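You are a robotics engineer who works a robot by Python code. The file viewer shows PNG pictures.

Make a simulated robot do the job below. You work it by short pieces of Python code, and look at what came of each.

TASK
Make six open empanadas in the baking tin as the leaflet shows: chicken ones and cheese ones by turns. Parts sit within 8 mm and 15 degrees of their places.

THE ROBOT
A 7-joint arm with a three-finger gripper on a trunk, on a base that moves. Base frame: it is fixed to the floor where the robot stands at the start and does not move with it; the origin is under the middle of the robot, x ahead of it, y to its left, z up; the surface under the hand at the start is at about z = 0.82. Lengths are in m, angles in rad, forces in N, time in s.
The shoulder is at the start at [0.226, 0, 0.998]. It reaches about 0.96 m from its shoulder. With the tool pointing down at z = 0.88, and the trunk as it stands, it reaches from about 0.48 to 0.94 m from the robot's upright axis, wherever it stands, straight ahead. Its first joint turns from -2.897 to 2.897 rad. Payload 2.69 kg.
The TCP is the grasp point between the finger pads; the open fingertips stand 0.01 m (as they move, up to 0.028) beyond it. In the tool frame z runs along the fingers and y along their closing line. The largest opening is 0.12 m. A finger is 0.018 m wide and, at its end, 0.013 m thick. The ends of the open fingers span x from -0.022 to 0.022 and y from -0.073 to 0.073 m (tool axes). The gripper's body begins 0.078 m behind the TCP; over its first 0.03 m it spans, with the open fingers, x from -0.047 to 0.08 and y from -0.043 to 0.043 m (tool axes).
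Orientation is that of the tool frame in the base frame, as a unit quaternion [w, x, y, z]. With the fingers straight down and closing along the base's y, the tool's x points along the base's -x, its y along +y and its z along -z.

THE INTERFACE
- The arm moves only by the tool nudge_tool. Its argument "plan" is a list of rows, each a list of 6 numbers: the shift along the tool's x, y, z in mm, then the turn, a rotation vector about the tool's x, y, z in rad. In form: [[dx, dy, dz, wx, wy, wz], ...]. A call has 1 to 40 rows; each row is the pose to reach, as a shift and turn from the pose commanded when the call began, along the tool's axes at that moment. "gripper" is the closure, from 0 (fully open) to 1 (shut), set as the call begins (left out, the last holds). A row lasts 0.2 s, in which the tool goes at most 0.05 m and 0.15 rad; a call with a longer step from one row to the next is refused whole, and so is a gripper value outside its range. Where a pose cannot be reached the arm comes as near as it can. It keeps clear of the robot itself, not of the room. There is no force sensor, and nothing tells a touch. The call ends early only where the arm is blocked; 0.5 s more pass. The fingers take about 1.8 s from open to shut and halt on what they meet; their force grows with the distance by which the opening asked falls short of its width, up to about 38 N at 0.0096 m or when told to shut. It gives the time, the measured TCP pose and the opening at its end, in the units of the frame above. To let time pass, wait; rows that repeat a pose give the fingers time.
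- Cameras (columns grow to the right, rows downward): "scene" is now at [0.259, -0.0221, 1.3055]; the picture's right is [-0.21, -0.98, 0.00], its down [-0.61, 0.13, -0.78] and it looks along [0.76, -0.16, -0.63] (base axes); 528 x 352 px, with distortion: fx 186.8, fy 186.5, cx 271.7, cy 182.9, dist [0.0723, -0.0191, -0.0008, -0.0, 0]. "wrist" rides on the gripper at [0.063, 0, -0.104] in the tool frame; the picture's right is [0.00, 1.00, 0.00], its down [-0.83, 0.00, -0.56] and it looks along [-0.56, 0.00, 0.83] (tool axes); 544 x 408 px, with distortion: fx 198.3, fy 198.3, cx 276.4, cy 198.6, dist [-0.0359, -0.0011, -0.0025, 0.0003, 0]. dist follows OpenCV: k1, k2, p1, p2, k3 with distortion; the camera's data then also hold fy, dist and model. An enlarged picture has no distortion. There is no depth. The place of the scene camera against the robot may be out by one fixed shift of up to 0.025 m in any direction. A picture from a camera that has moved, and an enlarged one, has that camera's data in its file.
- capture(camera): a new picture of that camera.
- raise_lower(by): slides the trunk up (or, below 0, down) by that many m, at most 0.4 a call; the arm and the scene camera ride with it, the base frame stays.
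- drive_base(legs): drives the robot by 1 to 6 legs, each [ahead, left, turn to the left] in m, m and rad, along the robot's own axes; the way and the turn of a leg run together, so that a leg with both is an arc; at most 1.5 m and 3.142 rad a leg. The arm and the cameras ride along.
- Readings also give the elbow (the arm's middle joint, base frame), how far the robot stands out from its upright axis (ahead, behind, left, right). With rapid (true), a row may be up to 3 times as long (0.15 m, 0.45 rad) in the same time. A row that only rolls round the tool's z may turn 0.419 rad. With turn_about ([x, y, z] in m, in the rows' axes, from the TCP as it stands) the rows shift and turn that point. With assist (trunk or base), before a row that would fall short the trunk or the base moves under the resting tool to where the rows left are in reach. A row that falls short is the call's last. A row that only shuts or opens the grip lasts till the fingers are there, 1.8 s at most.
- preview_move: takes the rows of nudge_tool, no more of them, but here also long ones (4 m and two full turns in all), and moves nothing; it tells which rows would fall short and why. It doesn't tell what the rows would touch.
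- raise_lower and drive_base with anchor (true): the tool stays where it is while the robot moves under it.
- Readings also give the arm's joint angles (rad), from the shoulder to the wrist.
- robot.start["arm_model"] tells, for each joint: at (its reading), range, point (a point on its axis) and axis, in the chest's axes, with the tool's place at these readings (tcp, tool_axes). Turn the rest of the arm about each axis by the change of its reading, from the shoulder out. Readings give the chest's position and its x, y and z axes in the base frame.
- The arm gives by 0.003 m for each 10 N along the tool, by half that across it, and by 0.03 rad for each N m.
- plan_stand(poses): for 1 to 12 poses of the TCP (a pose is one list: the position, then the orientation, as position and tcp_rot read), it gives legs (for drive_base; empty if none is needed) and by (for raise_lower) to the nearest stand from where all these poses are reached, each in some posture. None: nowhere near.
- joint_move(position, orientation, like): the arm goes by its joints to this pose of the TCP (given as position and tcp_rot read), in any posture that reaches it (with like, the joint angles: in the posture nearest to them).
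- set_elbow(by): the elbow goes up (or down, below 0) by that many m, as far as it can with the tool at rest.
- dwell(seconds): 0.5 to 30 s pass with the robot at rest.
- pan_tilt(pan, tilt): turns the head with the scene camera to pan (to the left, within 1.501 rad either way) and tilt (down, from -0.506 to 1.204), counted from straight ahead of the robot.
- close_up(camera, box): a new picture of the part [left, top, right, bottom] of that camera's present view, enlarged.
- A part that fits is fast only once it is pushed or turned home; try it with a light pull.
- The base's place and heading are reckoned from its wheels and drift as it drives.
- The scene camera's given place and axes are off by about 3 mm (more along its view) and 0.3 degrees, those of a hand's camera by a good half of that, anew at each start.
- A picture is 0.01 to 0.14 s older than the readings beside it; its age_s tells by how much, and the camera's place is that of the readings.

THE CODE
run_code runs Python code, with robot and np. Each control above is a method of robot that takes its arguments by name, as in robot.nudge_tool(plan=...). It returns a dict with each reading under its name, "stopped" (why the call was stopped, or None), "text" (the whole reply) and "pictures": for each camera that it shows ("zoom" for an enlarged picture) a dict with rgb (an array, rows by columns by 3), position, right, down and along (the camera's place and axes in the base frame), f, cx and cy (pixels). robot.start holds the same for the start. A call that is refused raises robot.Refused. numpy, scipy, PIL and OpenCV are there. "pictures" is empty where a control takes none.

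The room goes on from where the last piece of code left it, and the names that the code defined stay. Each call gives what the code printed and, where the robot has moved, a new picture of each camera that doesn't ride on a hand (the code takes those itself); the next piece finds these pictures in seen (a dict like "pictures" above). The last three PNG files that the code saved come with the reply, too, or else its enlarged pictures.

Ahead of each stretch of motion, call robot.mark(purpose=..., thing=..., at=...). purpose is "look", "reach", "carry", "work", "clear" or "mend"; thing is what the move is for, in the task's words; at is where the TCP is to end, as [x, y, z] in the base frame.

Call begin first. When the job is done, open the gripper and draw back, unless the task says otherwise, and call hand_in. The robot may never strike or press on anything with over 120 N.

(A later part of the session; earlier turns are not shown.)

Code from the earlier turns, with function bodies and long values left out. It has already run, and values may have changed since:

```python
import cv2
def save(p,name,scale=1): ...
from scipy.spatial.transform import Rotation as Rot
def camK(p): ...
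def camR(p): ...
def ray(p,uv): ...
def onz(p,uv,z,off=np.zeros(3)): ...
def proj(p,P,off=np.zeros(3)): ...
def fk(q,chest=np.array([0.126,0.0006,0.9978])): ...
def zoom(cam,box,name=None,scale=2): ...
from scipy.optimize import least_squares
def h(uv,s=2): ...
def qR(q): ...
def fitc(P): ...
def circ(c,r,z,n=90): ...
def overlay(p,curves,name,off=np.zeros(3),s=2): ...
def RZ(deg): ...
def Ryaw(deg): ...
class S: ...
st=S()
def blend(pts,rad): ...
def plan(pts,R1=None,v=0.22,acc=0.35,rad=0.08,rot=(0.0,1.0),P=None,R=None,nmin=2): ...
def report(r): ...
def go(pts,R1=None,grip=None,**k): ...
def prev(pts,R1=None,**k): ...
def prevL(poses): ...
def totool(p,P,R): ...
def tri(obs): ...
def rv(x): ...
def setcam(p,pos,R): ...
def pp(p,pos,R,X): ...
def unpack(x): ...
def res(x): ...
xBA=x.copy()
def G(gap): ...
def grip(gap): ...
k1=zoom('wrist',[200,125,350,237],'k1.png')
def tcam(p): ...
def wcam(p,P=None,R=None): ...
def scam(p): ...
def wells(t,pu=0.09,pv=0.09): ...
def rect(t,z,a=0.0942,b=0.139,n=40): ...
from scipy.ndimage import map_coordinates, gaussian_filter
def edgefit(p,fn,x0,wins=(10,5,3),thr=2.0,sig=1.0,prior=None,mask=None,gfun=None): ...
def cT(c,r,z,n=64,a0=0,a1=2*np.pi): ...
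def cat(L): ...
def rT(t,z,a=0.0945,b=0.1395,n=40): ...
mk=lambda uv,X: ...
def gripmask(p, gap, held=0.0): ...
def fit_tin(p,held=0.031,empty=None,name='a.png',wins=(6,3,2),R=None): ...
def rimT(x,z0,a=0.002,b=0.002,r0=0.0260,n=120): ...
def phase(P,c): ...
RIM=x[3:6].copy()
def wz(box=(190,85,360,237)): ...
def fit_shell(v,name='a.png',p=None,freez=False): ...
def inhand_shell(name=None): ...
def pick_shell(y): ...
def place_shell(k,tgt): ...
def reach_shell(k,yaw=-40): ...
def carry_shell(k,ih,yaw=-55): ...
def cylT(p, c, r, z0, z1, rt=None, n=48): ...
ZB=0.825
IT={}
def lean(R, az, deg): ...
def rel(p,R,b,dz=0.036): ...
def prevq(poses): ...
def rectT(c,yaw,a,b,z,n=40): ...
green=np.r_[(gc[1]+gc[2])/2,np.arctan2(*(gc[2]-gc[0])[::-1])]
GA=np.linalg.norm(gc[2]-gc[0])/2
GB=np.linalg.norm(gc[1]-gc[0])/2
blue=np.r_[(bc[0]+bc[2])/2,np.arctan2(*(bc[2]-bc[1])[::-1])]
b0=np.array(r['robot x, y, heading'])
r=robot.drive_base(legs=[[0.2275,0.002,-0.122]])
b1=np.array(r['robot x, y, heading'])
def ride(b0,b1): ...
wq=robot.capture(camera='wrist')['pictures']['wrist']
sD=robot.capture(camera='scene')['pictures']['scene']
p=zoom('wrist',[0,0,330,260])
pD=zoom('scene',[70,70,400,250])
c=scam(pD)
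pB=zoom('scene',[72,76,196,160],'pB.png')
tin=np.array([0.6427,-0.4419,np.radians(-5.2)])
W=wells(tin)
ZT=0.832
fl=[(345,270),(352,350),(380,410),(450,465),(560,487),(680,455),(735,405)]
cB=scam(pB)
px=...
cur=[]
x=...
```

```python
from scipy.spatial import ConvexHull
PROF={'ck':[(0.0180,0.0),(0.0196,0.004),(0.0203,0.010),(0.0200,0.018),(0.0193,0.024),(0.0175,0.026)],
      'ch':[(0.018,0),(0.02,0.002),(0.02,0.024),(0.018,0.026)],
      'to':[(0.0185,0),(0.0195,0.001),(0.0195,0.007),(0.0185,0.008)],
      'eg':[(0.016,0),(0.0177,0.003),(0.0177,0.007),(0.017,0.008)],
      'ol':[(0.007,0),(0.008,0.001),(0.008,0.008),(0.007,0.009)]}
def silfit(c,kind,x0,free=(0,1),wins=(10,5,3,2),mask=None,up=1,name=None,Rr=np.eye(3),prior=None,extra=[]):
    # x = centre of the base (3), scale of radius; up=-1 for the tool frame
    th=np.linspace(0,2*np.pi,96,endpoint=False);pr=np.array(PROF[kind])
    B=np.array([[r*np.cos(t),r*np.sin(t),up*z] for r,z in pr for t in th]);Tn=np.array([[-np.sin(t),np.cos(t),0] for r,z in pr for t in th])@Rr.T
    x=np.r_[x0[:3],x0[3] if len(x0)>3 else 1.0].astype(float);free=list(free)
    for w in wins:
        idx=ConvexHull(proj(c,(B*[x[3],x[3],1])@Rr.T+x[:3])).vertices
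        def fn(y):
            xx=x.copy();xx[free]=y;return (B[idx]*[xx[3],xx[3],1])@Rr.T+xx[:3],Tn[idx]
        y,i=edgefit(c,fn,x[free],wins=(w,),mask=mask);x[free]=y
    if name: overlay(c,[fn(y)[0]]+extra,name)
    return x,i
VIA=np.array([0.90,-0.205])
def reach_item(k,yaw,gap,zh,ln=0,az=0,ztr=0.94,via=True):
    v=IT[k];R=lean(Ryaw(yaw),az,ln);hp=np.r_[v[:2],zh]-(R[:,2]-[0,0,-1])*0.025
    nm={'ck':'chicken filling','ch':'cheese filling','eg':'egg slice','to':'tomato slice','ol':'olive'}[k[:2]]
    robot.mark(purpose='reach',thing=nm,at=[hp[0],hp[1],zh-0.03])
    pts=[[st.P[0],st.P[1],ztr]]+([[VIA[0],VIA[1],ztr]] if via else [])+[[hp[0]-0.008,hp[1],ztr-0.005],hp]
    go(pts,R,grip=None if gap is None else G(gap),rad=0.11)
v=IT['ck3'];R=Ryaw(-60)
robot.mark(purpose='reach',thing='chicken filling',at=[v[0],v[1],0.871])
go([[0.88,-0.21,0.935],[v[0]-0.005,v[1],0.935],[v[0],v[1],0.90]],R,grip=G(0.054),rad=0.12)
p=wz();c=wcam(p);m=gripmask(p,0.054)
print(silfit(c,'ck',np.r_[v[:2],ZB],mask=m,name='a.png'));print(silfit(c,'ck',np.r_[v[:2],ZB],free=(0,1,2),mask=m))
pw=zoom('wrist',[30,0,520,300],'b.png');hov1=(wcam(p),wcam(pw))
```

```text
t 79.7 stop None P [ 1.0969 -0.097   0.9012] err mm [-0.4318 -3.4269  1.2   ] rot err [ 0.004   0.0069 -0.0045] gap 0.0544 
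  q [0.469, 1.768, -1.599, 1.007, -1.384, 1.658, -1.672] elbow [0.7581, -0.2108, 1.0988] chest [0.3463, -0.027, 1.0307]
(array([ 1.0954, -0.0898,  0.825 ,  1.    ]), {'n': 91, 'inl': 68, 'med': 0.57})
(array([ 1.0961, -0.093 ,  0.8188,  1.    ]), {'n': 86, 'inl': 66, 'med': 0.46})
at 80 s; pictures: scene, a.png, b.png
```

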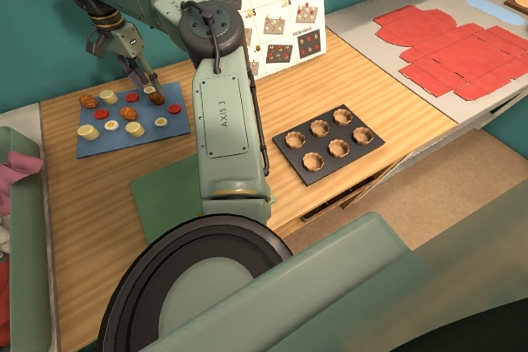

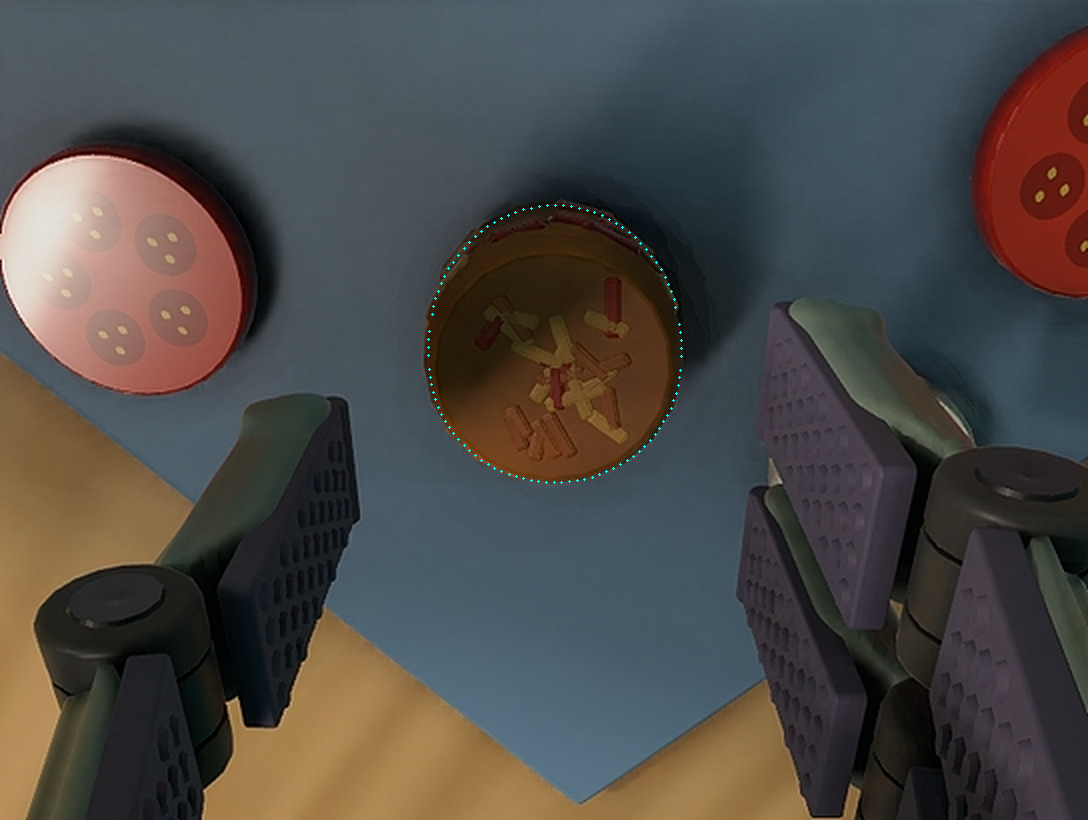

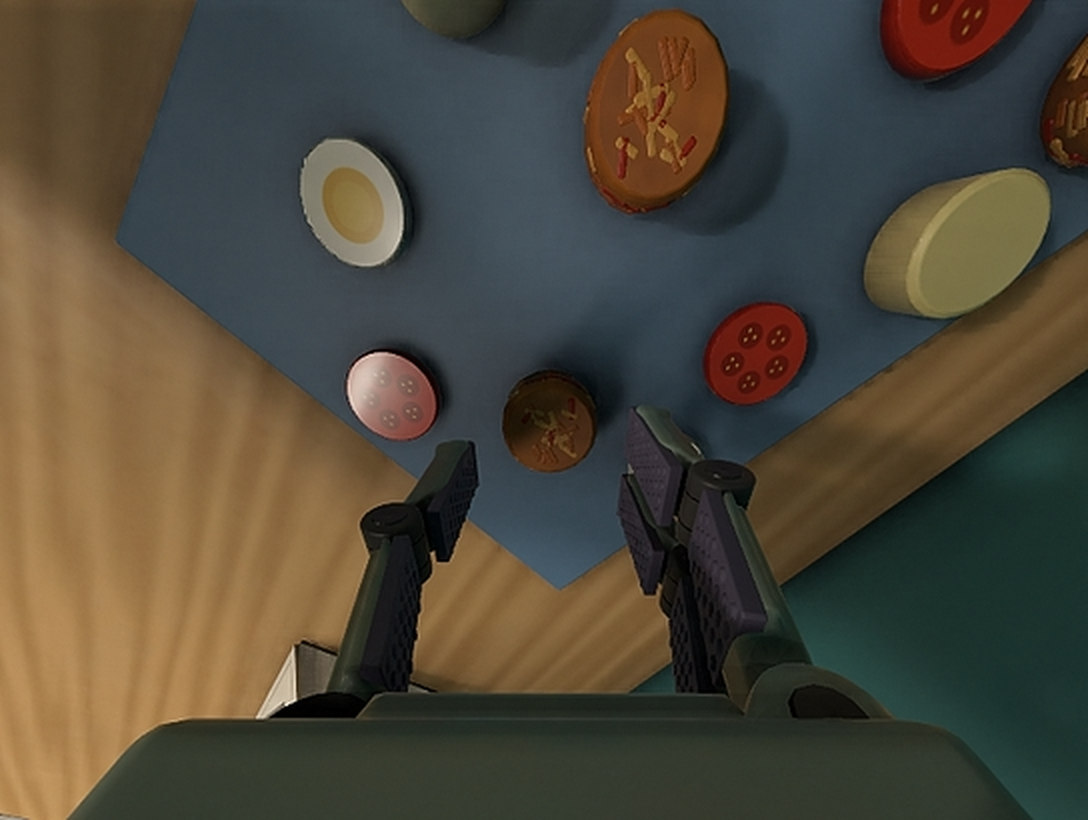

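```python
blue=np.array([1.0824,-0.0071,-0.2907])
yb,i=edgefit(cB,lambda y:rT(y[:3],ZB,y[3],y[4],80),np.r_[blue,GA,GB],wins=(5,3,2));print(yb,i)
th=np.linspace(0,2*np.pi,64,endpoint=False)
def body(kind):
    pr=np.array(PROF[kind]);return np.array([[r*np.cos(t),r*np.sin(t),z] for r,z in pr for t in th]),np.array([[-np.sin(t),np.cos(t),0] for r,z in pr for t in th])
def sil(c,kind,base):
    B,Tn=body(kind);idx=ConvexHull(proj(c,B+base)).vertices;return B[idx]+base,Tn[idx]
cur=[]
for k in IT:
    x,i=silfit(cB,k[:2],np.r_[IT[k][:2],ZB],free=(0,1,3),wins=(3,2,2));print(k,x,i);IT[k]=np.r_[x[:2],ZB,x[3]];cur.append(sil(cB,k[:2],x[:3])[0])
cur.append(rT(yb[:3],ZB,yb[3],yb[4],80)[0]);overlay(cB,cur,'a.png')
def posefit(c,P,keys,gap,held=0,name=None,wins=(10,6,3,2),prior=(0.02,0.02,0.02,0.05,0.05,0.05)):
    X,T=cat([sil(c,k[:2],IT[k][:3]) for k in keys]+[rT(yb[:3],ZB,yb[3],yb[4],80)])
    ok=(X-c['position'])@camR(c)[:,2]>0.03;X,T=X[ok],T[ok]
    # move the world by the inverse of the hand's error
    def fn(y):
        M=rv(y[3:]);return (X-P-y[:3])@M+P,T@M
    y,i=edgefit(c,fn,np.zeros(6),wins=wins,mask=gripmask(c,gap,held),prior=prior)
    if name: overlay(c,[fn(y)[0]],name)
    print('hand error',y[:3]*1000,y[3:],i);return y
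y=posefit(hov1[1],st.P,['to3','to2','eg2','ch3','to1','ck2','ck3'],0.054,name='b.png')
print('given cam vs mine',hov1[0]['position'],p['position'],Rot.from_matrix(camR(p)@camR(hov1[0]).T).as_rotvec())
```

```text
[ 1.0821 -0.0068 -0.2916  0.1243  0.1543] {'n': 301, 'inl': 289, 'med': 0.23}
ck1 [1.1965 0.086  0.825  1.009 ] {'n': 106, 'inl': 104, 'med': 0.18}
ck2 [1.0767 0.0028 0.825  1.0023] {'n': 98, 'inl': 93, 'med': 0.18}
ck3 [ 1.096  -0.0933  0.825   1.0011] {'n': 106, 'inl': 98, 'med': 0.23}
ch1 [1.0663 0.1191 0.825  0.9761] {'n': 102, 'inl': 102, 'med': 0.23}
ch2 [1.0053 0.0093 0.825  0.9796] {'n': 102, 'inl': 102, 'med': 0.2}
ch3 [1.1862 0.0295 0.825  0.9677] {'n': 102, 'inl': 102, 'med': 0.24}
eg1 [1.0698 0.0617 0.825  0.9796] {'n': 102, 'inl': 94, 'med': 0.21}
eg2 [ 1.0009 -0.063   0.825   0.9708] {'n': 101, 'inl': 92, 'med': 0.33}
eg3 [ 1.1596 -0.0879  0.825   0.9714] {'n': 96, 'inl': 76, 'med': 0.3}
to1 [1.1344 0.0734 0.825  1.0178] {'n': 102, 'inl': 102, 'med': 0.23}
to2 [ 1.1574 -0.0283  0.825   1.0155] {'n': 102, 'inl': 102, 'med': 0.24}
to3 [ 1.0313 -0.1205  0.825   1.0136] {'n': 102, 'inl': 102, 'med': 0.03}
hand error [ 2.277  -3.5813 -0.3975] [ 0.0009  0.018  -0.0098] {'n': 512, 'inl': 467, 'med': 0.38}
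given cam vs mine [ 1.0653 -0.039   1.0044] [ 1.067  -0.0406  1.0041] [ 0.0043  0.0072 -0.006 ]
at 80 s; pictures: a.png, b.png
```

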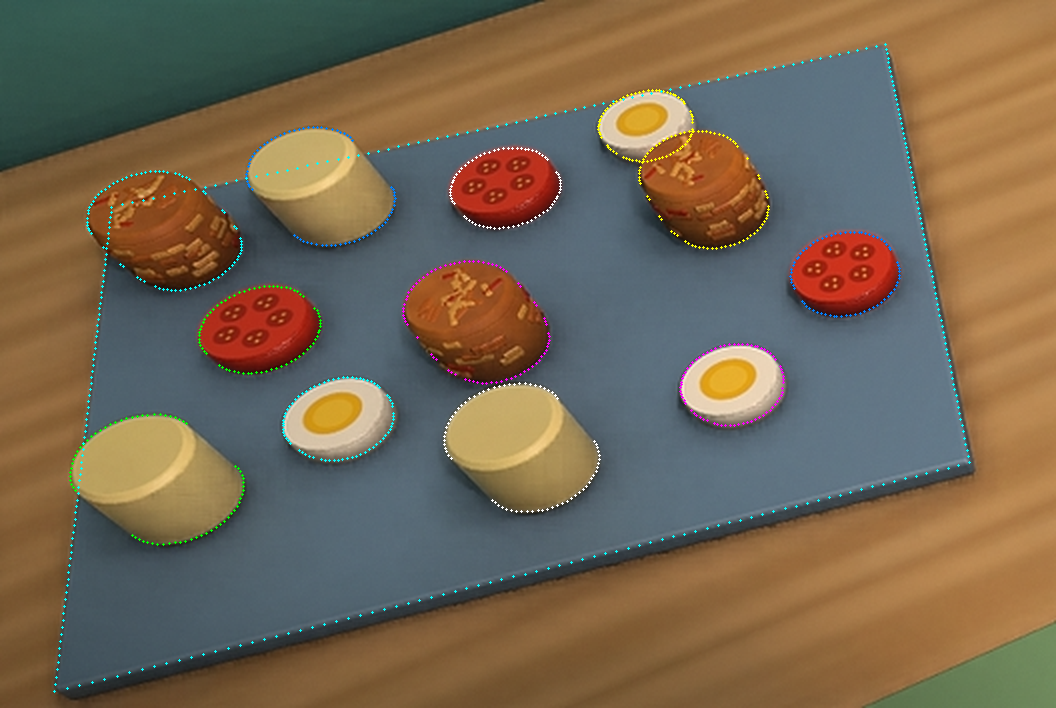

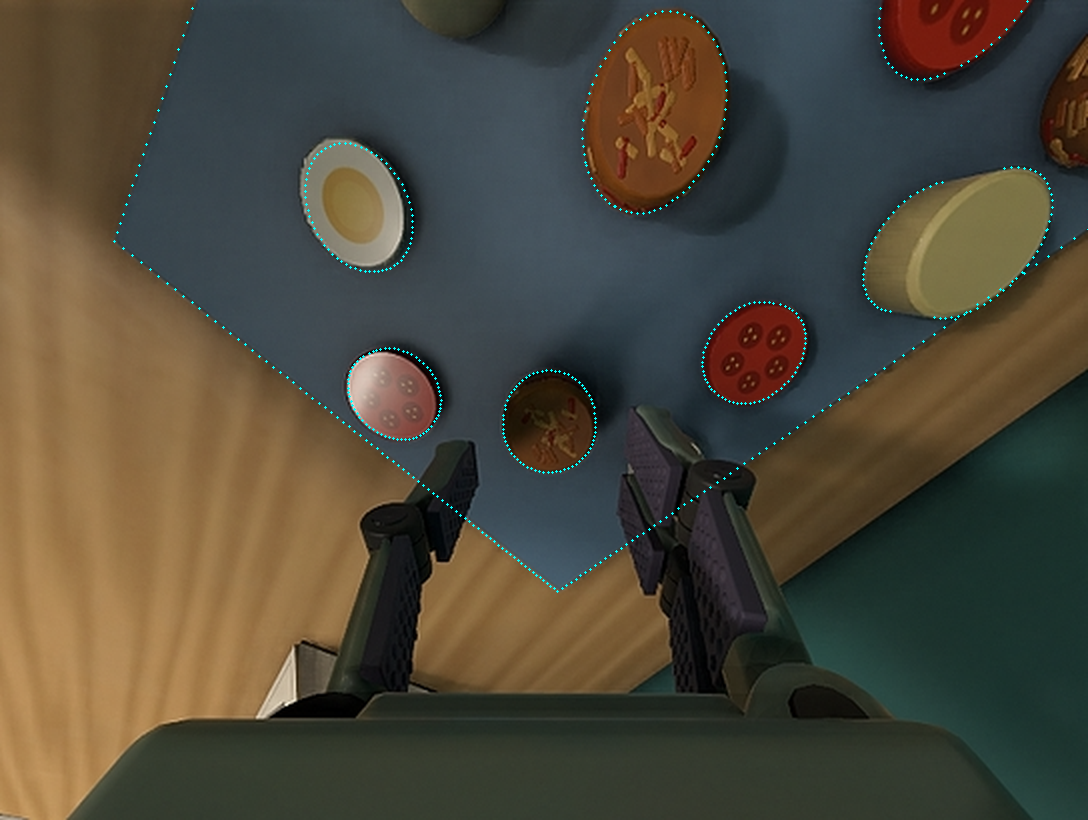

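```python
def findedges(img,p,X,T,win,mask=None,thr=2.0):
    H,Wd=img.shape[:2];uv=proj(p,X); t=proj(p,X+T*1e-4)-uv; t/=np.linalg.norm(t,axis=1,keepdims=True); n=np.c_[t[:,1],-t[:,0]]
    ds=np.arange(-win-1,win+1.01,0.125); Sx=uv[:,None,:]+ds[None,:,None]*n[:,None,:]
    ok=(Sx[...,0].min(1)>0)&(Sx[...,0].max(1)<Wd-1)&(Sx[...,1].min(1)>0)&(Sx[...,1].max(1)<H-1)&((X-p['position'])@np.array(p['along'])>0.03)
    if mask is not None: ok&=mask(uv,X)
    c=np.stack([map_coordinates(img[...,k],[Sx[...,1],Sx[...,0]],order=1,mode='nearest') for k in range(3)],-1)
    g=np.linalg.norm(c[:,8:]-c[:,:-8],axis=-1);dd=ds[4:-4];j=(g*(1-0.2*(dd/win)**2)).argmax(1);ok&=(g[np.arange(len(j)),j]>thr)&(np.abs(dd[j])<win)
    return ok,uv+dd[j][:,None]*n,n
def fp(p,X):
    Q=(X-p['position'])@np.stack([p['right'],p['down'],p['along']],1);return np.c_[p['f']*Q[:,0]/Q[:,2]+p['cx'],p['f']*Q[:,1]/Q[:,2]+p['cy']]
KIND=['ck','ch','to','eg'];keys=list(IT)
def shape(kind,r,hh):
    pr=dict(ck=[(r-0.002,0),(r-0.0005,0.004),(r,0.010),(r-0.0002,hh-0.008),(r-0.001,hh-0.002),(r-0.0028,hh)],ch=[(r-0.002,0),(r,0.002),(r,hh-0.002),(r-0.002,hh)],
      to=[(r-0.001,0),(r,0.001),(r,hh-0.001),(r-0.001,hh)],eg=[(r-0.0015,0),(r,0.002),(r,hh-0.001),(r-0.0007,hh)])[kind]
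    return pr
def pts3(pr): return np.concatenate([np.c_[r*np.cos(th),r*np.sin(th),np.full(64,z)] for r,z in pr])
TT=np.c_[-np.sin(th),np.cos(th),0*th]
views=[(cB,None,None),(hov1[1],st.P.copy(),gripmask(hov1[1],0.054)),(hov1[0],st.P.copy(),gripmask(hov1[0],0.054))]
imgs=[gaussian_filter(v[0]['rgb'].astype(float),(0.8,0.8,0)) for v in views]
x=np.r_[np.zeros(6),yb,[0.0203,0.026,0.02,0.025,0.0197,0.008,0.0175,0.007],0.0093,0.018,np.concatenate([IT[k][:2] for k in keys])];x[:6]=y
def mv(X,vi,x):
    P=views[vi][1]
    return X if P is None else (X-P-x[:3])@rv(x[3:6])+P
def model(x,sel=None):
    out=[];ns=[]
    for vi in range(len(views)):
        XX=[];T_=[];s_=[]
        for j,k in enumerate(keys):
            r,hh=x[11+2*KIND.index(k[:2]):][:2];base=np.r_[x[21+2*j:23+2*j],ZB];pr=shape(k[:2],r,hh);B=mv(pts3(pr)+base,vi,x)
            if sel is None:
                if ((B-views[vi][0]['position'])@views[vi][0]['along']).min()<0.03: idx=np.array([],int)
                else: idx=ConvexHull(fp(views[vi][0],B)).vertices
            else: idx=sel[vi][j]
            s_.append(idx);XX.append(B[idx]);T_.append(np.tile(TT,(len(pr),1))[idx])
            if k[:2]=='eg': XX.append(mv(pts3([(x[19],hh)])+base,vi,x));T_.append(TT)
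        X,T=rT(x[6:9],ZB,x[9],x[10],60);XX.append(mv(X,vi,x));T_.append(T)
        out.append((np.concatenate(XX),np.concatenate(T_)));ns.append(s_)
    return out,ns
for win in (4,3,2,1.5):
    M,sel=model(x);E=[findedges(imgs[i],views[i][0],*M[i],win,views[i][2]) for i in range(len(views))]
    def r_(x_):
        M,_=model(x_,sel);return np.r_[np.concatenate([((fp(views[i][0],M[i][0][E[i][0]])-E[i][1][E[i][0]])*E[i][2][E[i][0]]).sum(1) for i in range(len(views))]),(x_[20]-0.018)*1e3]
    f=least_squares(r_,x,loss='cauchy',f_scale=0.5,x_scale=1e-3,max_nfev=15);x=f.x
print(x[:3]*1000,x[3:6],x[6:11],dict(zip(KIND,x[11:19].reshape(-1,2).round(4).tolist())),x[19],np.median(np.abs(f.fun)))
for j,k in enumerate(keys):print(k,x[21+2*j:23+2*j])
M,_=model(x);overlay(cB,[M[0][0]],'a.png');overlay(hov1[1],[M[1][0]],'b.png');xM=x.copy()
```

```text
[ 1.5019 -3.5534 -0.2607] [-0.0021  0.0123 -0.0093] [ 1.0823 -0.0068 -0.2901  0.1243  0.1543] {'ck': [0.0205, 0.0259], 'ch': [0.0198, 0.0256], 'to': [0.0196, 0.0084], 'eg': [0.0175, 0.0086]} 0.010219327890541363 0.22481202034611816
ck1 [1.1969 0.0861]
ck2 [1.0766 0.0029]
ck3 [ 1.0959 -0.0934]
ch1 [1.0665 0.1192]
ch2 [1.0056 0.0094]
ch3 [1.186  0.0297]
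eg1 [1.0686 0.0616]
eg2 [ 0.9995 -0.0625]
eg3 [ 1.1581 -0.0877]
to1 [1.1341 0.0733]
to2 [ 1.1575 -0.0285]
to3 [ 1.0312 -0.1205]
at 80 s; pictures: a.png, b.png
```

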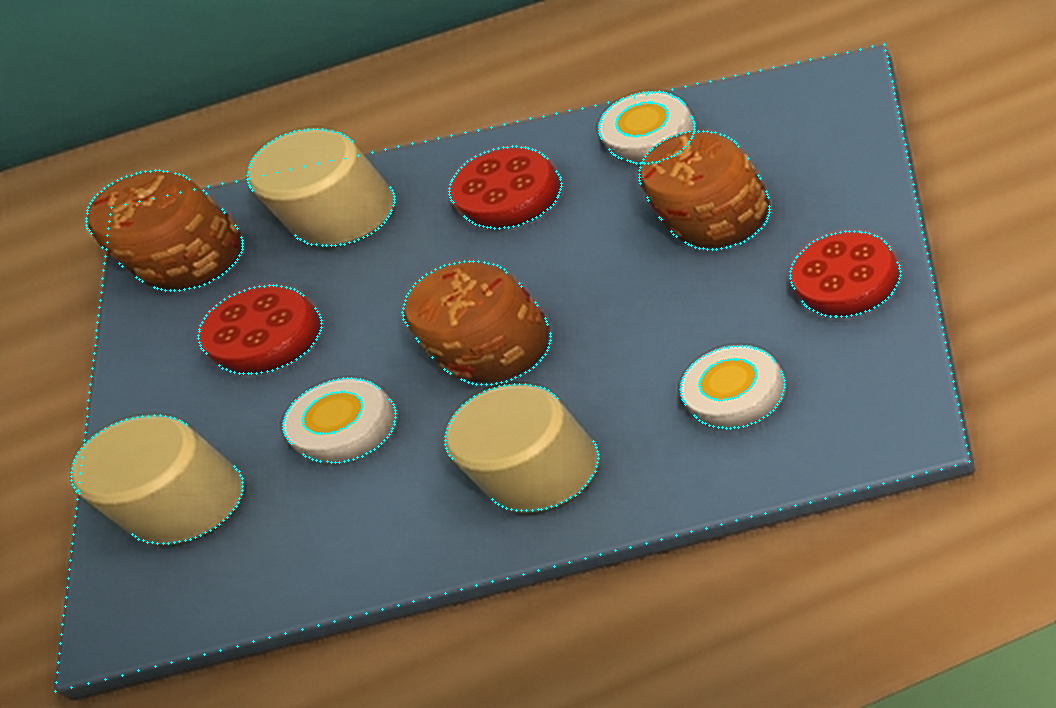

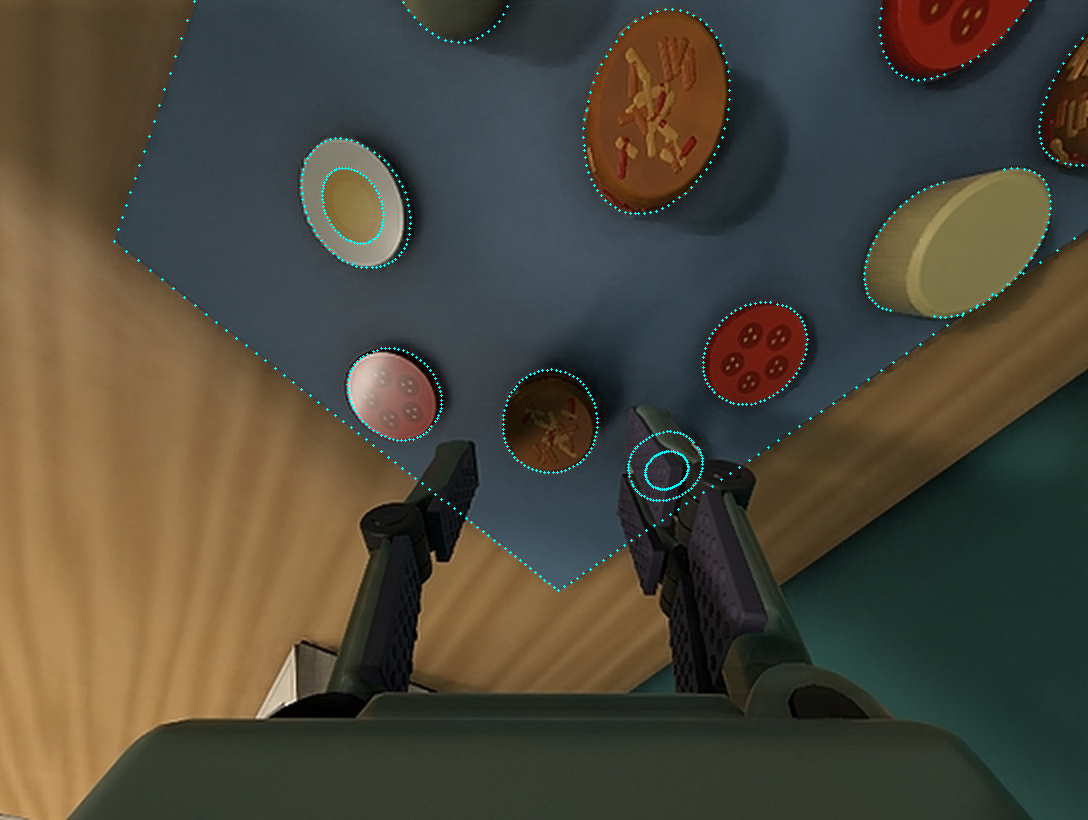

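```python
SHP=dict(zip(KIND,xM[11:19].reshape(-1,2).tolist()));SHP['eg'][1]=0.0083;SHP['to'][1]=0.0082
for kd in KIND: PROF[kd]=shape(kd,*SHP[kd])
for j,k in enumerate(keys): IT[k]=np.r_[xM[21+2*j:23+2*j],ZB,1.0]
yb=xM[6:11].copy()
st.P=st.P+xM[:3];st.R=rv([0.001,0.008,-0.007])@st.R
x,i=silfit(wcam(p),'ck',IT['ck3'][:3],mask=gripmask(p,0.054));print(x,i,IT['ck3'])
R=Ryaw(-60.4)
go([[x[0],x[1],0.888],[x[0],x[1],0.870]],R,v=0.10,acc=0.2)
grip(0.035)
p=wz((205,110,345,215));save(p,'a.png',2)
kS=zoom('scene',[110,60,198,119],'kS.png')
```

```text
[ 1.0961 -0.0932  0.825   1.    ] {'n': 102, 'inl': 93, 'med': 0.3} [ 1.0959 -0.0934  0.825   1.    ]
t 80.8 stop None P [ 1.097  -0.0931  0.8693] err mm [ 0.8528  0.0655 -0.7   ] rot err [ 0.0049 -0.0075  0.0025] gap 0.0544 
  q [0.494, 1.73, -1.616, 1.073, -1.408, 1.6, -1.635] elbow [0.7573, -0.221, 1.0871] chest [0.3464, -0.027, 1.0307]
t 81.6 stop None P [ 1.0971 -0.0931  0.8694] err mm [ 0.9528  0.0655 -0.6   ] rot err [ 0.0049 -0.0075  0.0025] gap 0.0392 
  q [0.494, 1.73, -1.616, 1.075, -1.408, 1.6, -1.635] elbow [0.7573, -0.221, 1.0871] chest [0.3464, -0.027, 1.0307]
at 82 s; pictures: scene, a.png, kS.png
```

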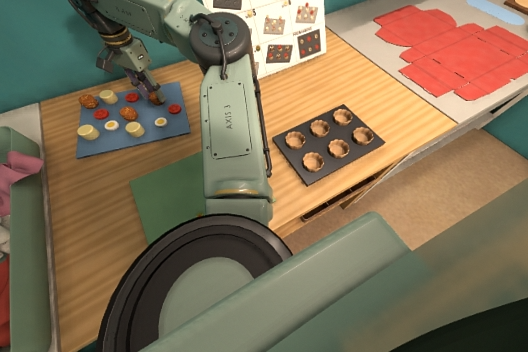

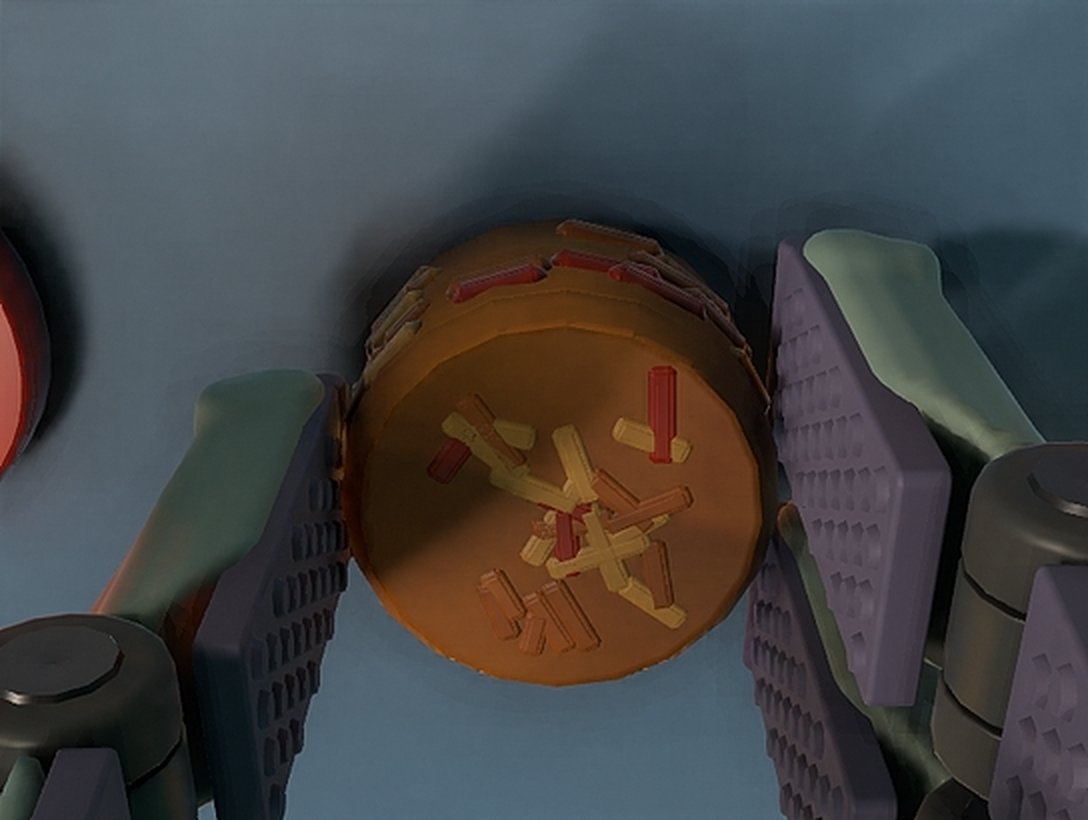

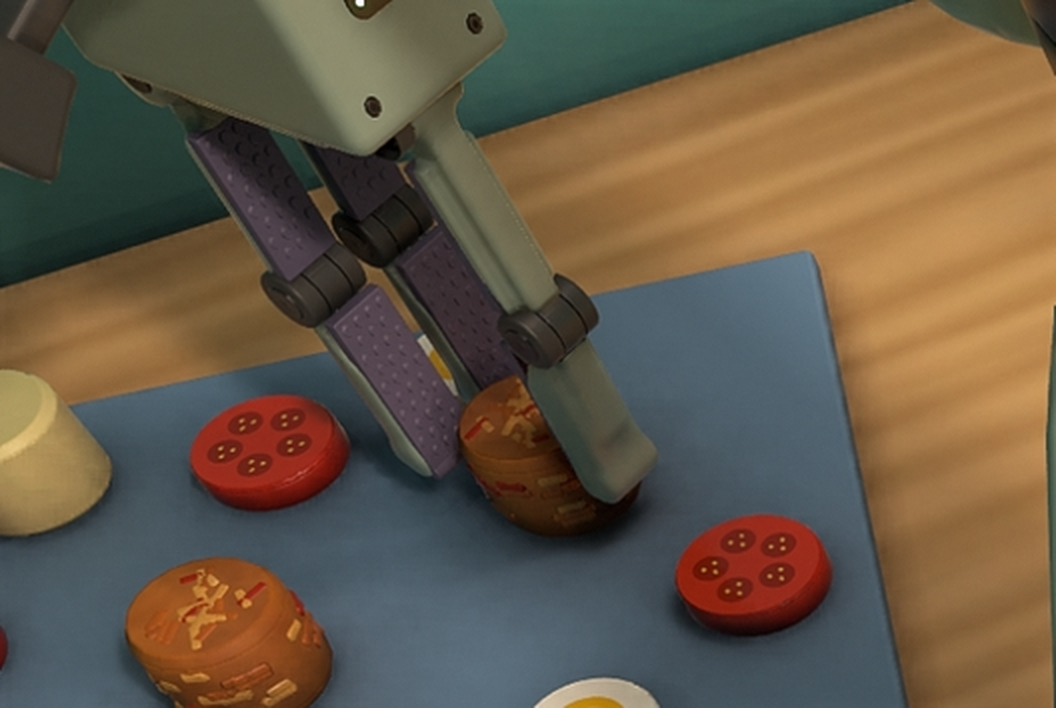

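```python
def fingermask(p,gap):
    H,Wd=p['rgb'].shape[:2];m=np.ones((H,Wd),np.uint8);t=tcam(p);g=gap/2
    for xs,ys in(((-0.0105,0.0105),(-g+0.0008,-g-0.016)),((-0.0235,0.0235),(g-0.0008,g+0.016))):
        X=np.array([[a,b,c] for a in xs for b in ys for c in (0.029,-0.02)]);cv2.fillConvexPoly(m,cv2.convexHull(np.round(proj(t,X)).astype(np.int32)),0)
    return lambda uv,X:m[np.clip(np.round(uv[:,1]).astype(int),0,H-1),np.clip(np.round(uv[:,0]).astype(int),0,Wd-1)]>0
HB=(205,105,345,215)
def inhand(kind,zb,name=None,Rr=np.eye(3),x0=(0,0),free=(0,1,2)):
    p=wz(HB);t=tcam(p);m=fingermask(p,st.last['finger_gap'])
    x,i=silfit(t,kind,np.r_[x0,zb],free=(0,1),wins=(14,8,4,2),mask=m,up=-1,Rr=Rr)
    y,j=silfit(t,kind,x,free=free,wins=(3,2),mask=m,up=-1,Rr=Rr,name=name);print('in hand',x[:3],i,'free',y[:3],j);return x,y
t1=tcam(p);ob2=[((0.009,-1),(345,376)),((0.022,1),(779,240)),((-0.022,1),(742,664))]
f=least_squares(lambda x:np.concatenate([proj(t1,[xy[0],xy[1]*x[0],x[1]])-h(uv) for xy,uv in ob2]),[0.02,0.028]);print('tips',f.x,f.fun)
ih,ih2=inhand('ck',0.045,'b.png')
pw=wcam(zoom('wrist',[30,0,520,300]));y=posefit(pw,st.P,['to3','to2','eg2','ch3','to1','ck2'],0.039,held=0.024)
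def carry(k,ih,R,zh,ztr=0.955,via=True,nm='',zend=0.88):
    w=W[k]-(R@np.array(ih[:3]))[:2]
    robot.mark(purpose='carry',thing=nm,at=[w[0],w[1],zend])
    go([[st.P[0]-0.004,st.P[1],ztr]]+([[VIA[0],VIA[1],ztr]] if via else [])+[[w[0],w[1],ztr],[w[0],w[1],zh]],R,rad=0.11)
print(st.P)
carry('FR',ih,Ryaw(-60),0.906,nm='chicken filling')
ih,ih2=inhand('ck',0.045)
pt=zoom('wrist',[40,0,500,300]);x=fit_tin(pt,held=0.024,empty=[],wins=(12,6,3,2),name='a.png')
p=wz();save(p,'c.png',2)
```

```text
tips [0.0193 0.028 ] [ 0.8579  1.034   0.3616 -0.5702  0.5451 -0.4409]
in hand [-0.0006  0.0001  0.045 ] {'n': 73, 'inl': 52, 'med': 0.42} free [-0.0001  0.0001  0.044 ] {'n': 73, 'inl': 61, 'med': 0.32}
hand error [ 1.0635  0.492  -1.4182] [-0.0014  0.0009 -0.0027] {'n': 379, 'inl': 352, 'med': 0.25}
[ 1.0961 -0.0932  0.87  ]
t 85.9 stop None P [ 0.6809 -0.5347  0.9021] err mm [ 1.9583  0.401  -3.9   ] rot err [ 0.0015 -0.0055  0.0044] gap 0.0392 
  q [1.806, 1.717, -1.445, 1.581, -1.421, 1.689, -2.431] elbow [0.3526, -0.384, 1.0898] chest [0.3473, -0.028, 1.0321]
in hand [-0.0004 -0.0002  0.045 ] {'n': 71, 'inl': 48, 'med': 0.63} free [0.0002 0.0001 0.0436] {'n': 72, 'inl': 65, 'med': 0.32}
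tin [ 0.6415 -0.4414 -0.0977  0.8357] -5.6 {'n': 88, 'inl': 88, 'med': 0.24}
at 86 s; pictures: scene, b.png, a.png, c.png
```

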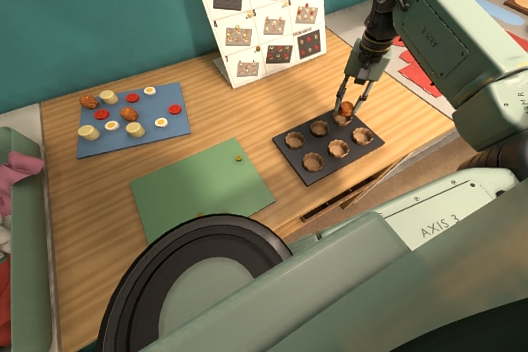

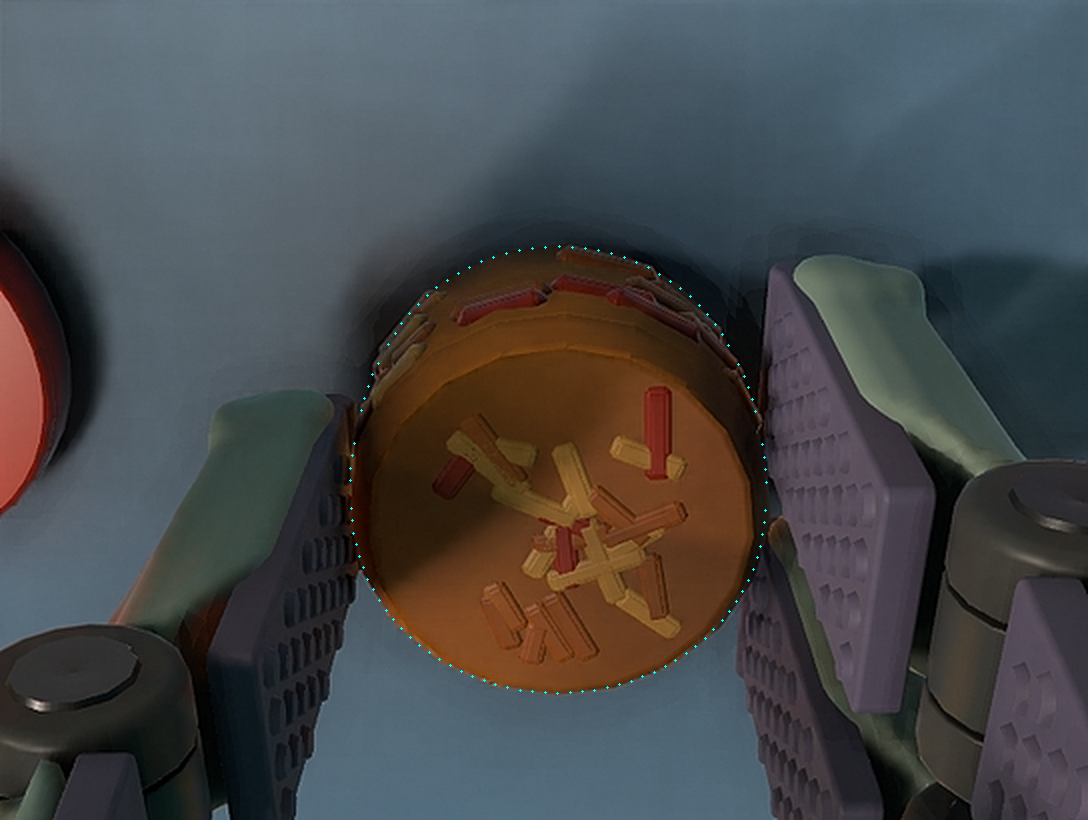

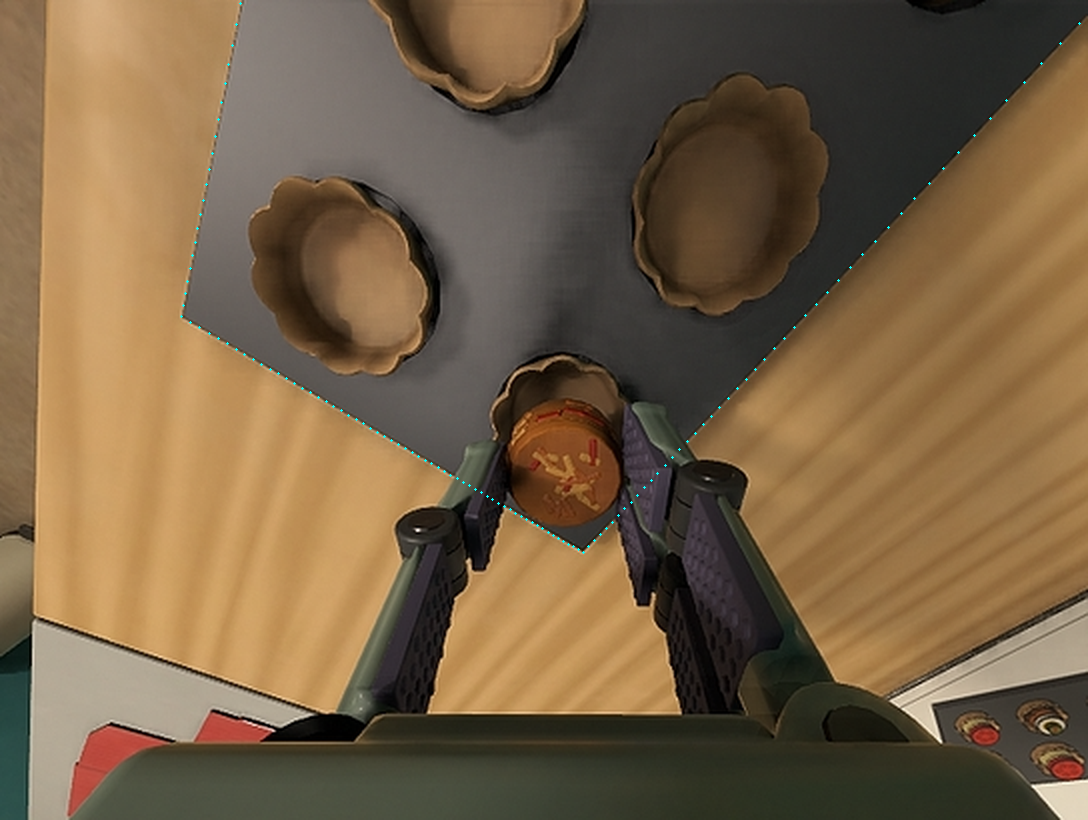

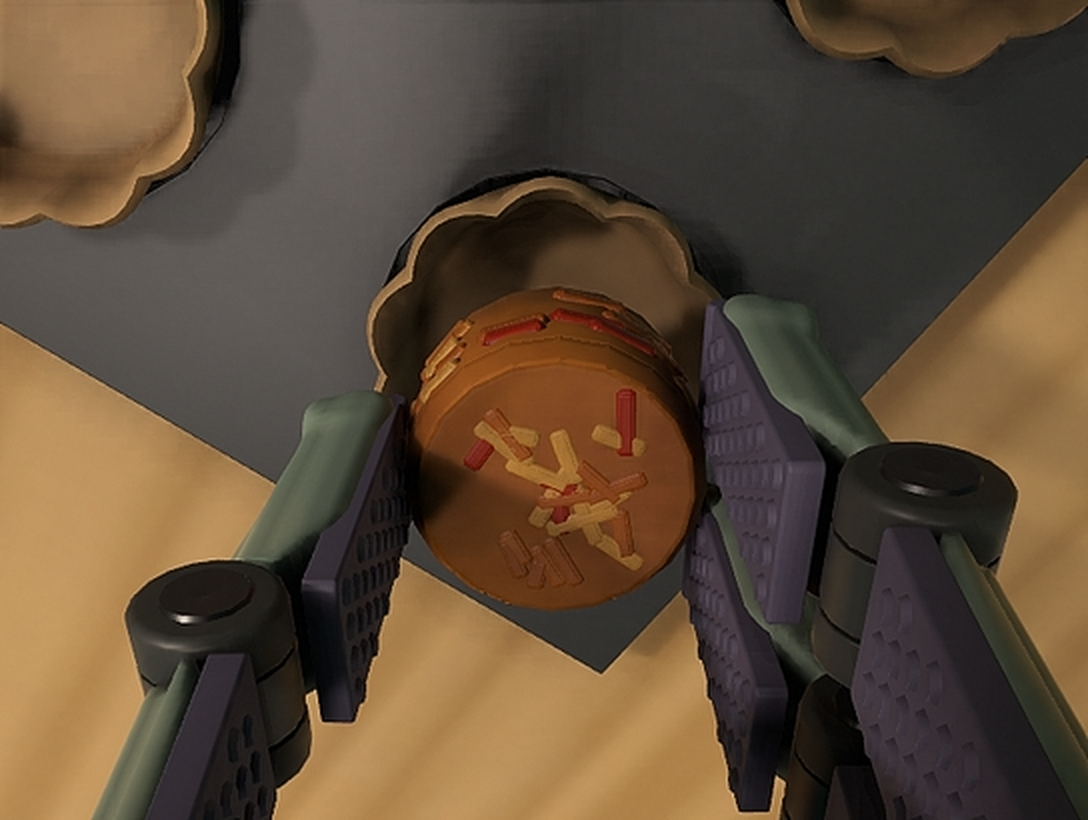

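```python
st.R=rv([0.002,-0.005,0.003])@st.R
def heldmask(p,gap,kind=None,ih=None,Rr=np.eye(3)):
    g=gripmask(p,gap,0)
    if kind is None: return g
    H,Wd=p['rgb'].shape[:2];m=np.ones((H,Wd),np.uint8);B,_=body(kind);B=(B*[1.08,1.08,-1])@Rr.T+ih[:3]
    cv2.fillConvexPoly(m,cv2.convexHull(np.round(proj(tcam(p),B)).astype(np.int32)),0)
    return lambda uv,X:g(uv,X)&(m[np.clip(np.round(uv[:,1]).astype(int),0,H-1),np.clip(np.round(uv[:,0]).astype(int),0,Wd-1)]>0)
def fit_seat(c,w,z,m,phs=(0,0.16,0.32,0.48),wins=(6,3,2)):
    best=None
    for ph in phs:
        y,i=edgefit(c,lambda y:rimT(y,z,*RIM),np.r_[w,ph],wins=wins,mask=m)
        if best is None or i['inl']>best[1]['inl']:best=(y,i)
    return best
x=fit_tin(pt,held=0.024,empty=[],wins=(12,6,3,2),name=None)
c=wcam(pt);m=heldmask(pt,0.039,'ck',ih2);cur=[]
for k in('FM','NR','NM','FR'):
    w=wells(x[:3])[k];y,i=fit_seat(c,w,x[3]+0.0155,m)
    y2,i2=edgefit(c,lambda y:rimT(y,y[3],*RIM),np.r_[y,x[3]+0.0155],wins=(2,2),mask=m);print(k,y,(y[:2]-w)*1000,i,'free z',y2[3]-x[3]);cur.append(rimT(y,x[3]+0.0155,*RIM)[0])
c2=wcam(p);y,i=fit_seat(c2,w,x[3]+0.0155,heldmask(p,0.039,'ck',ih2),wins=(10,5,3,2));print(y,i,(y[:2]-w)*1000)
overlay(c2,[rimT(y,x[3]+0.0155,*RIM)[0]],'a.png');overlay(c,cur,'b.png')
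print('filling axis',st.P+st.R@ih2[:3])
```

```text
tin [ 0.6419 -0.4413 -0.0959  0.8355] -5.49 {'n': 88, 'inl': 88, 'med': 0.21}
FM [ 0.6855 -0.4465  0.0303] [-1.2102 -0.9162] {'n': 119, 'inl': 106, 'med': 0.25} free z 0.015490647244431721
NR [ 0.5888 -0.5273  0.2074] [ 0.2878 -0.7509] {'n': 120, 'inl': 112, 'med': 0.26} free z 0.014648224810246635
NM [ 0.5972 -0.438   0.4405] [ 0.1063 -1.0479] {'n': 39, 'inl': 34, 'med': 0.2} free z 0.01466257430942075
FR [ 0.6783 -0.5342  0.5251] [0.2456 0.9933] {'n': 49, 'inl': 45, 'med': 0.17} free z 0.014099765305584877
[ 0.6782 -0.5343 -0.1066] {'n': 48, 'inl': 45, 'med': 0.23} [0.1543 0.845 ]
filling axis [ 0.6792 -0.5348  0.8624]
at 86 s; pictures: a.png, b.png
```

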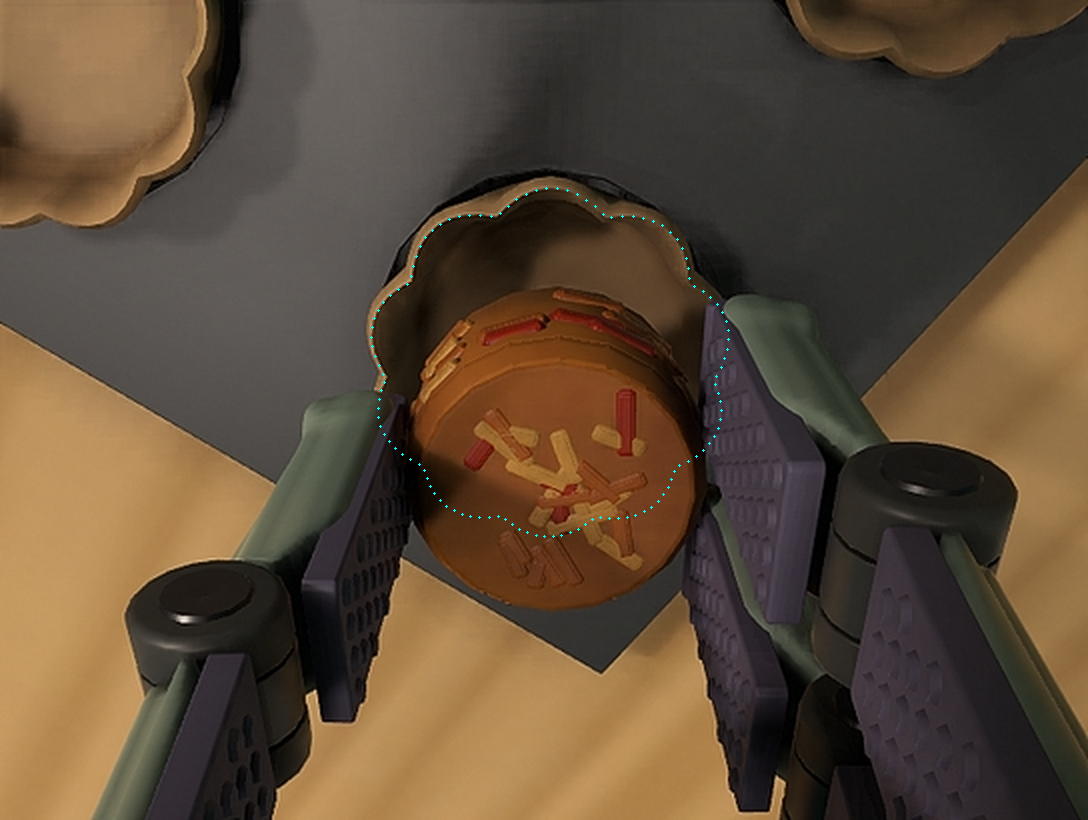

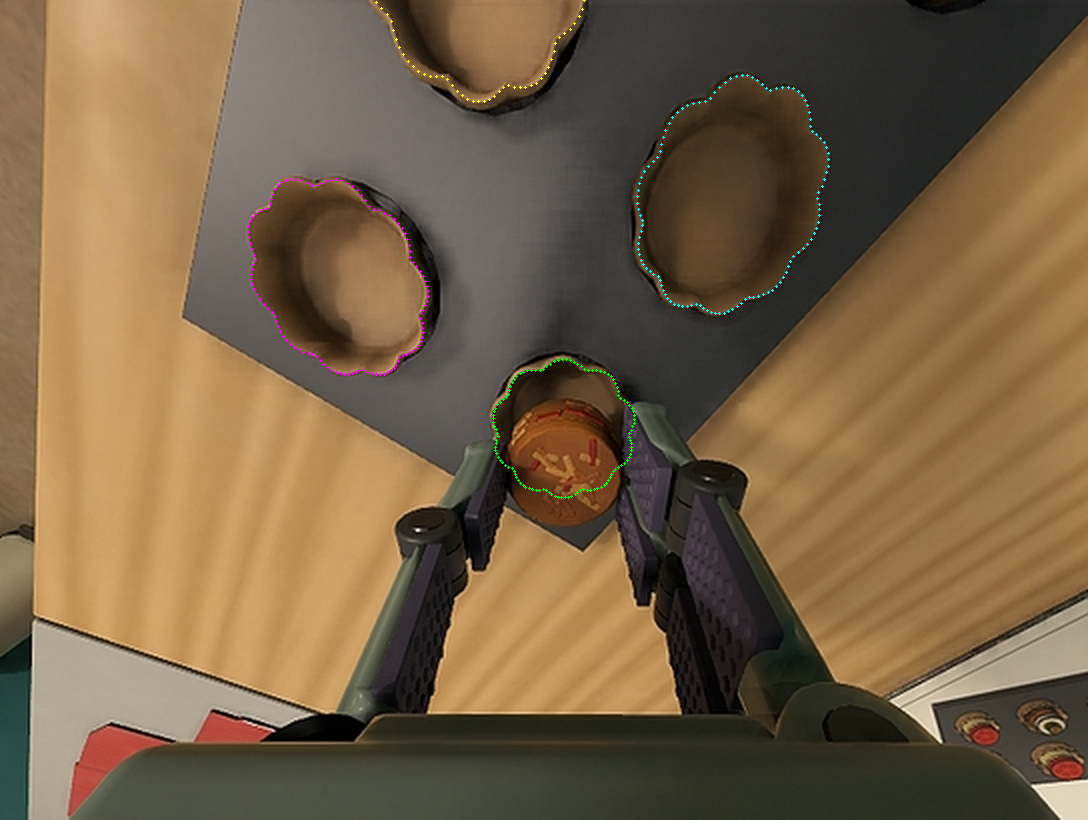

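```python
dA=np.r_[tin[:2]-x[:2],ZT-x[3]];st.P=st.P+dA
sc=y[:2]+dA[:2];zr=ZT+0.015;R=Ryaw(-60)
t=np.r_[sc-(R@ih2[:3])[:2],zr+0.0012+0.028];print(t,st.P)
go([[t[0],t[1],st.P[2]-0.008],t],R,v=0.08,acc=0.15)
p=wz();c2=wcam(p);m=heldmask(p,0.039,'ck',ih2)
y2,i=edgefit(c2,lambda y:rimT(y,y[3],*RIM),np.r_[sc,y[2],zr],wins=(4,3,2),mask=m);print(y2,i,'tips above rim',st.P[2]-0.028-y2[3],'off',(st.P+st.R@ih2[:3])[:2]-y2[:2])
overlay(c2,[rimT(y2,y2[3],*RIM)[0]],'a.png')
kS=zoom('scene',[300,85,388,144],'kS.png')
```

```text
[ 0.679  -0.5352  0.8762] [ 0.6797 -0.5357  0.9025]
t 87.3 stop None P [ 0.6801 -0.5333  0.8776] err mm [1.0643 1.8516 1.4   ] rot err [ 0.0015 -0.0055  0.0044] gap 0.0392 
  q [1.813, 1.686, -1.477, 1.606, -1.452, 1.656, -2.421] elbow [0.3483, -0.3847, 1.0767] chest [0.3474, -0.0279, 1.0321]
[ 0.6782 -0.5364 -0.1082  0.8454] {'n': 55, 'inl': 54, 'med': 0.19} tips above rim 0.002752686570715146 off [0.0008 0.0015]
at 87 s; pictures: scene, a.png, kS.png
```

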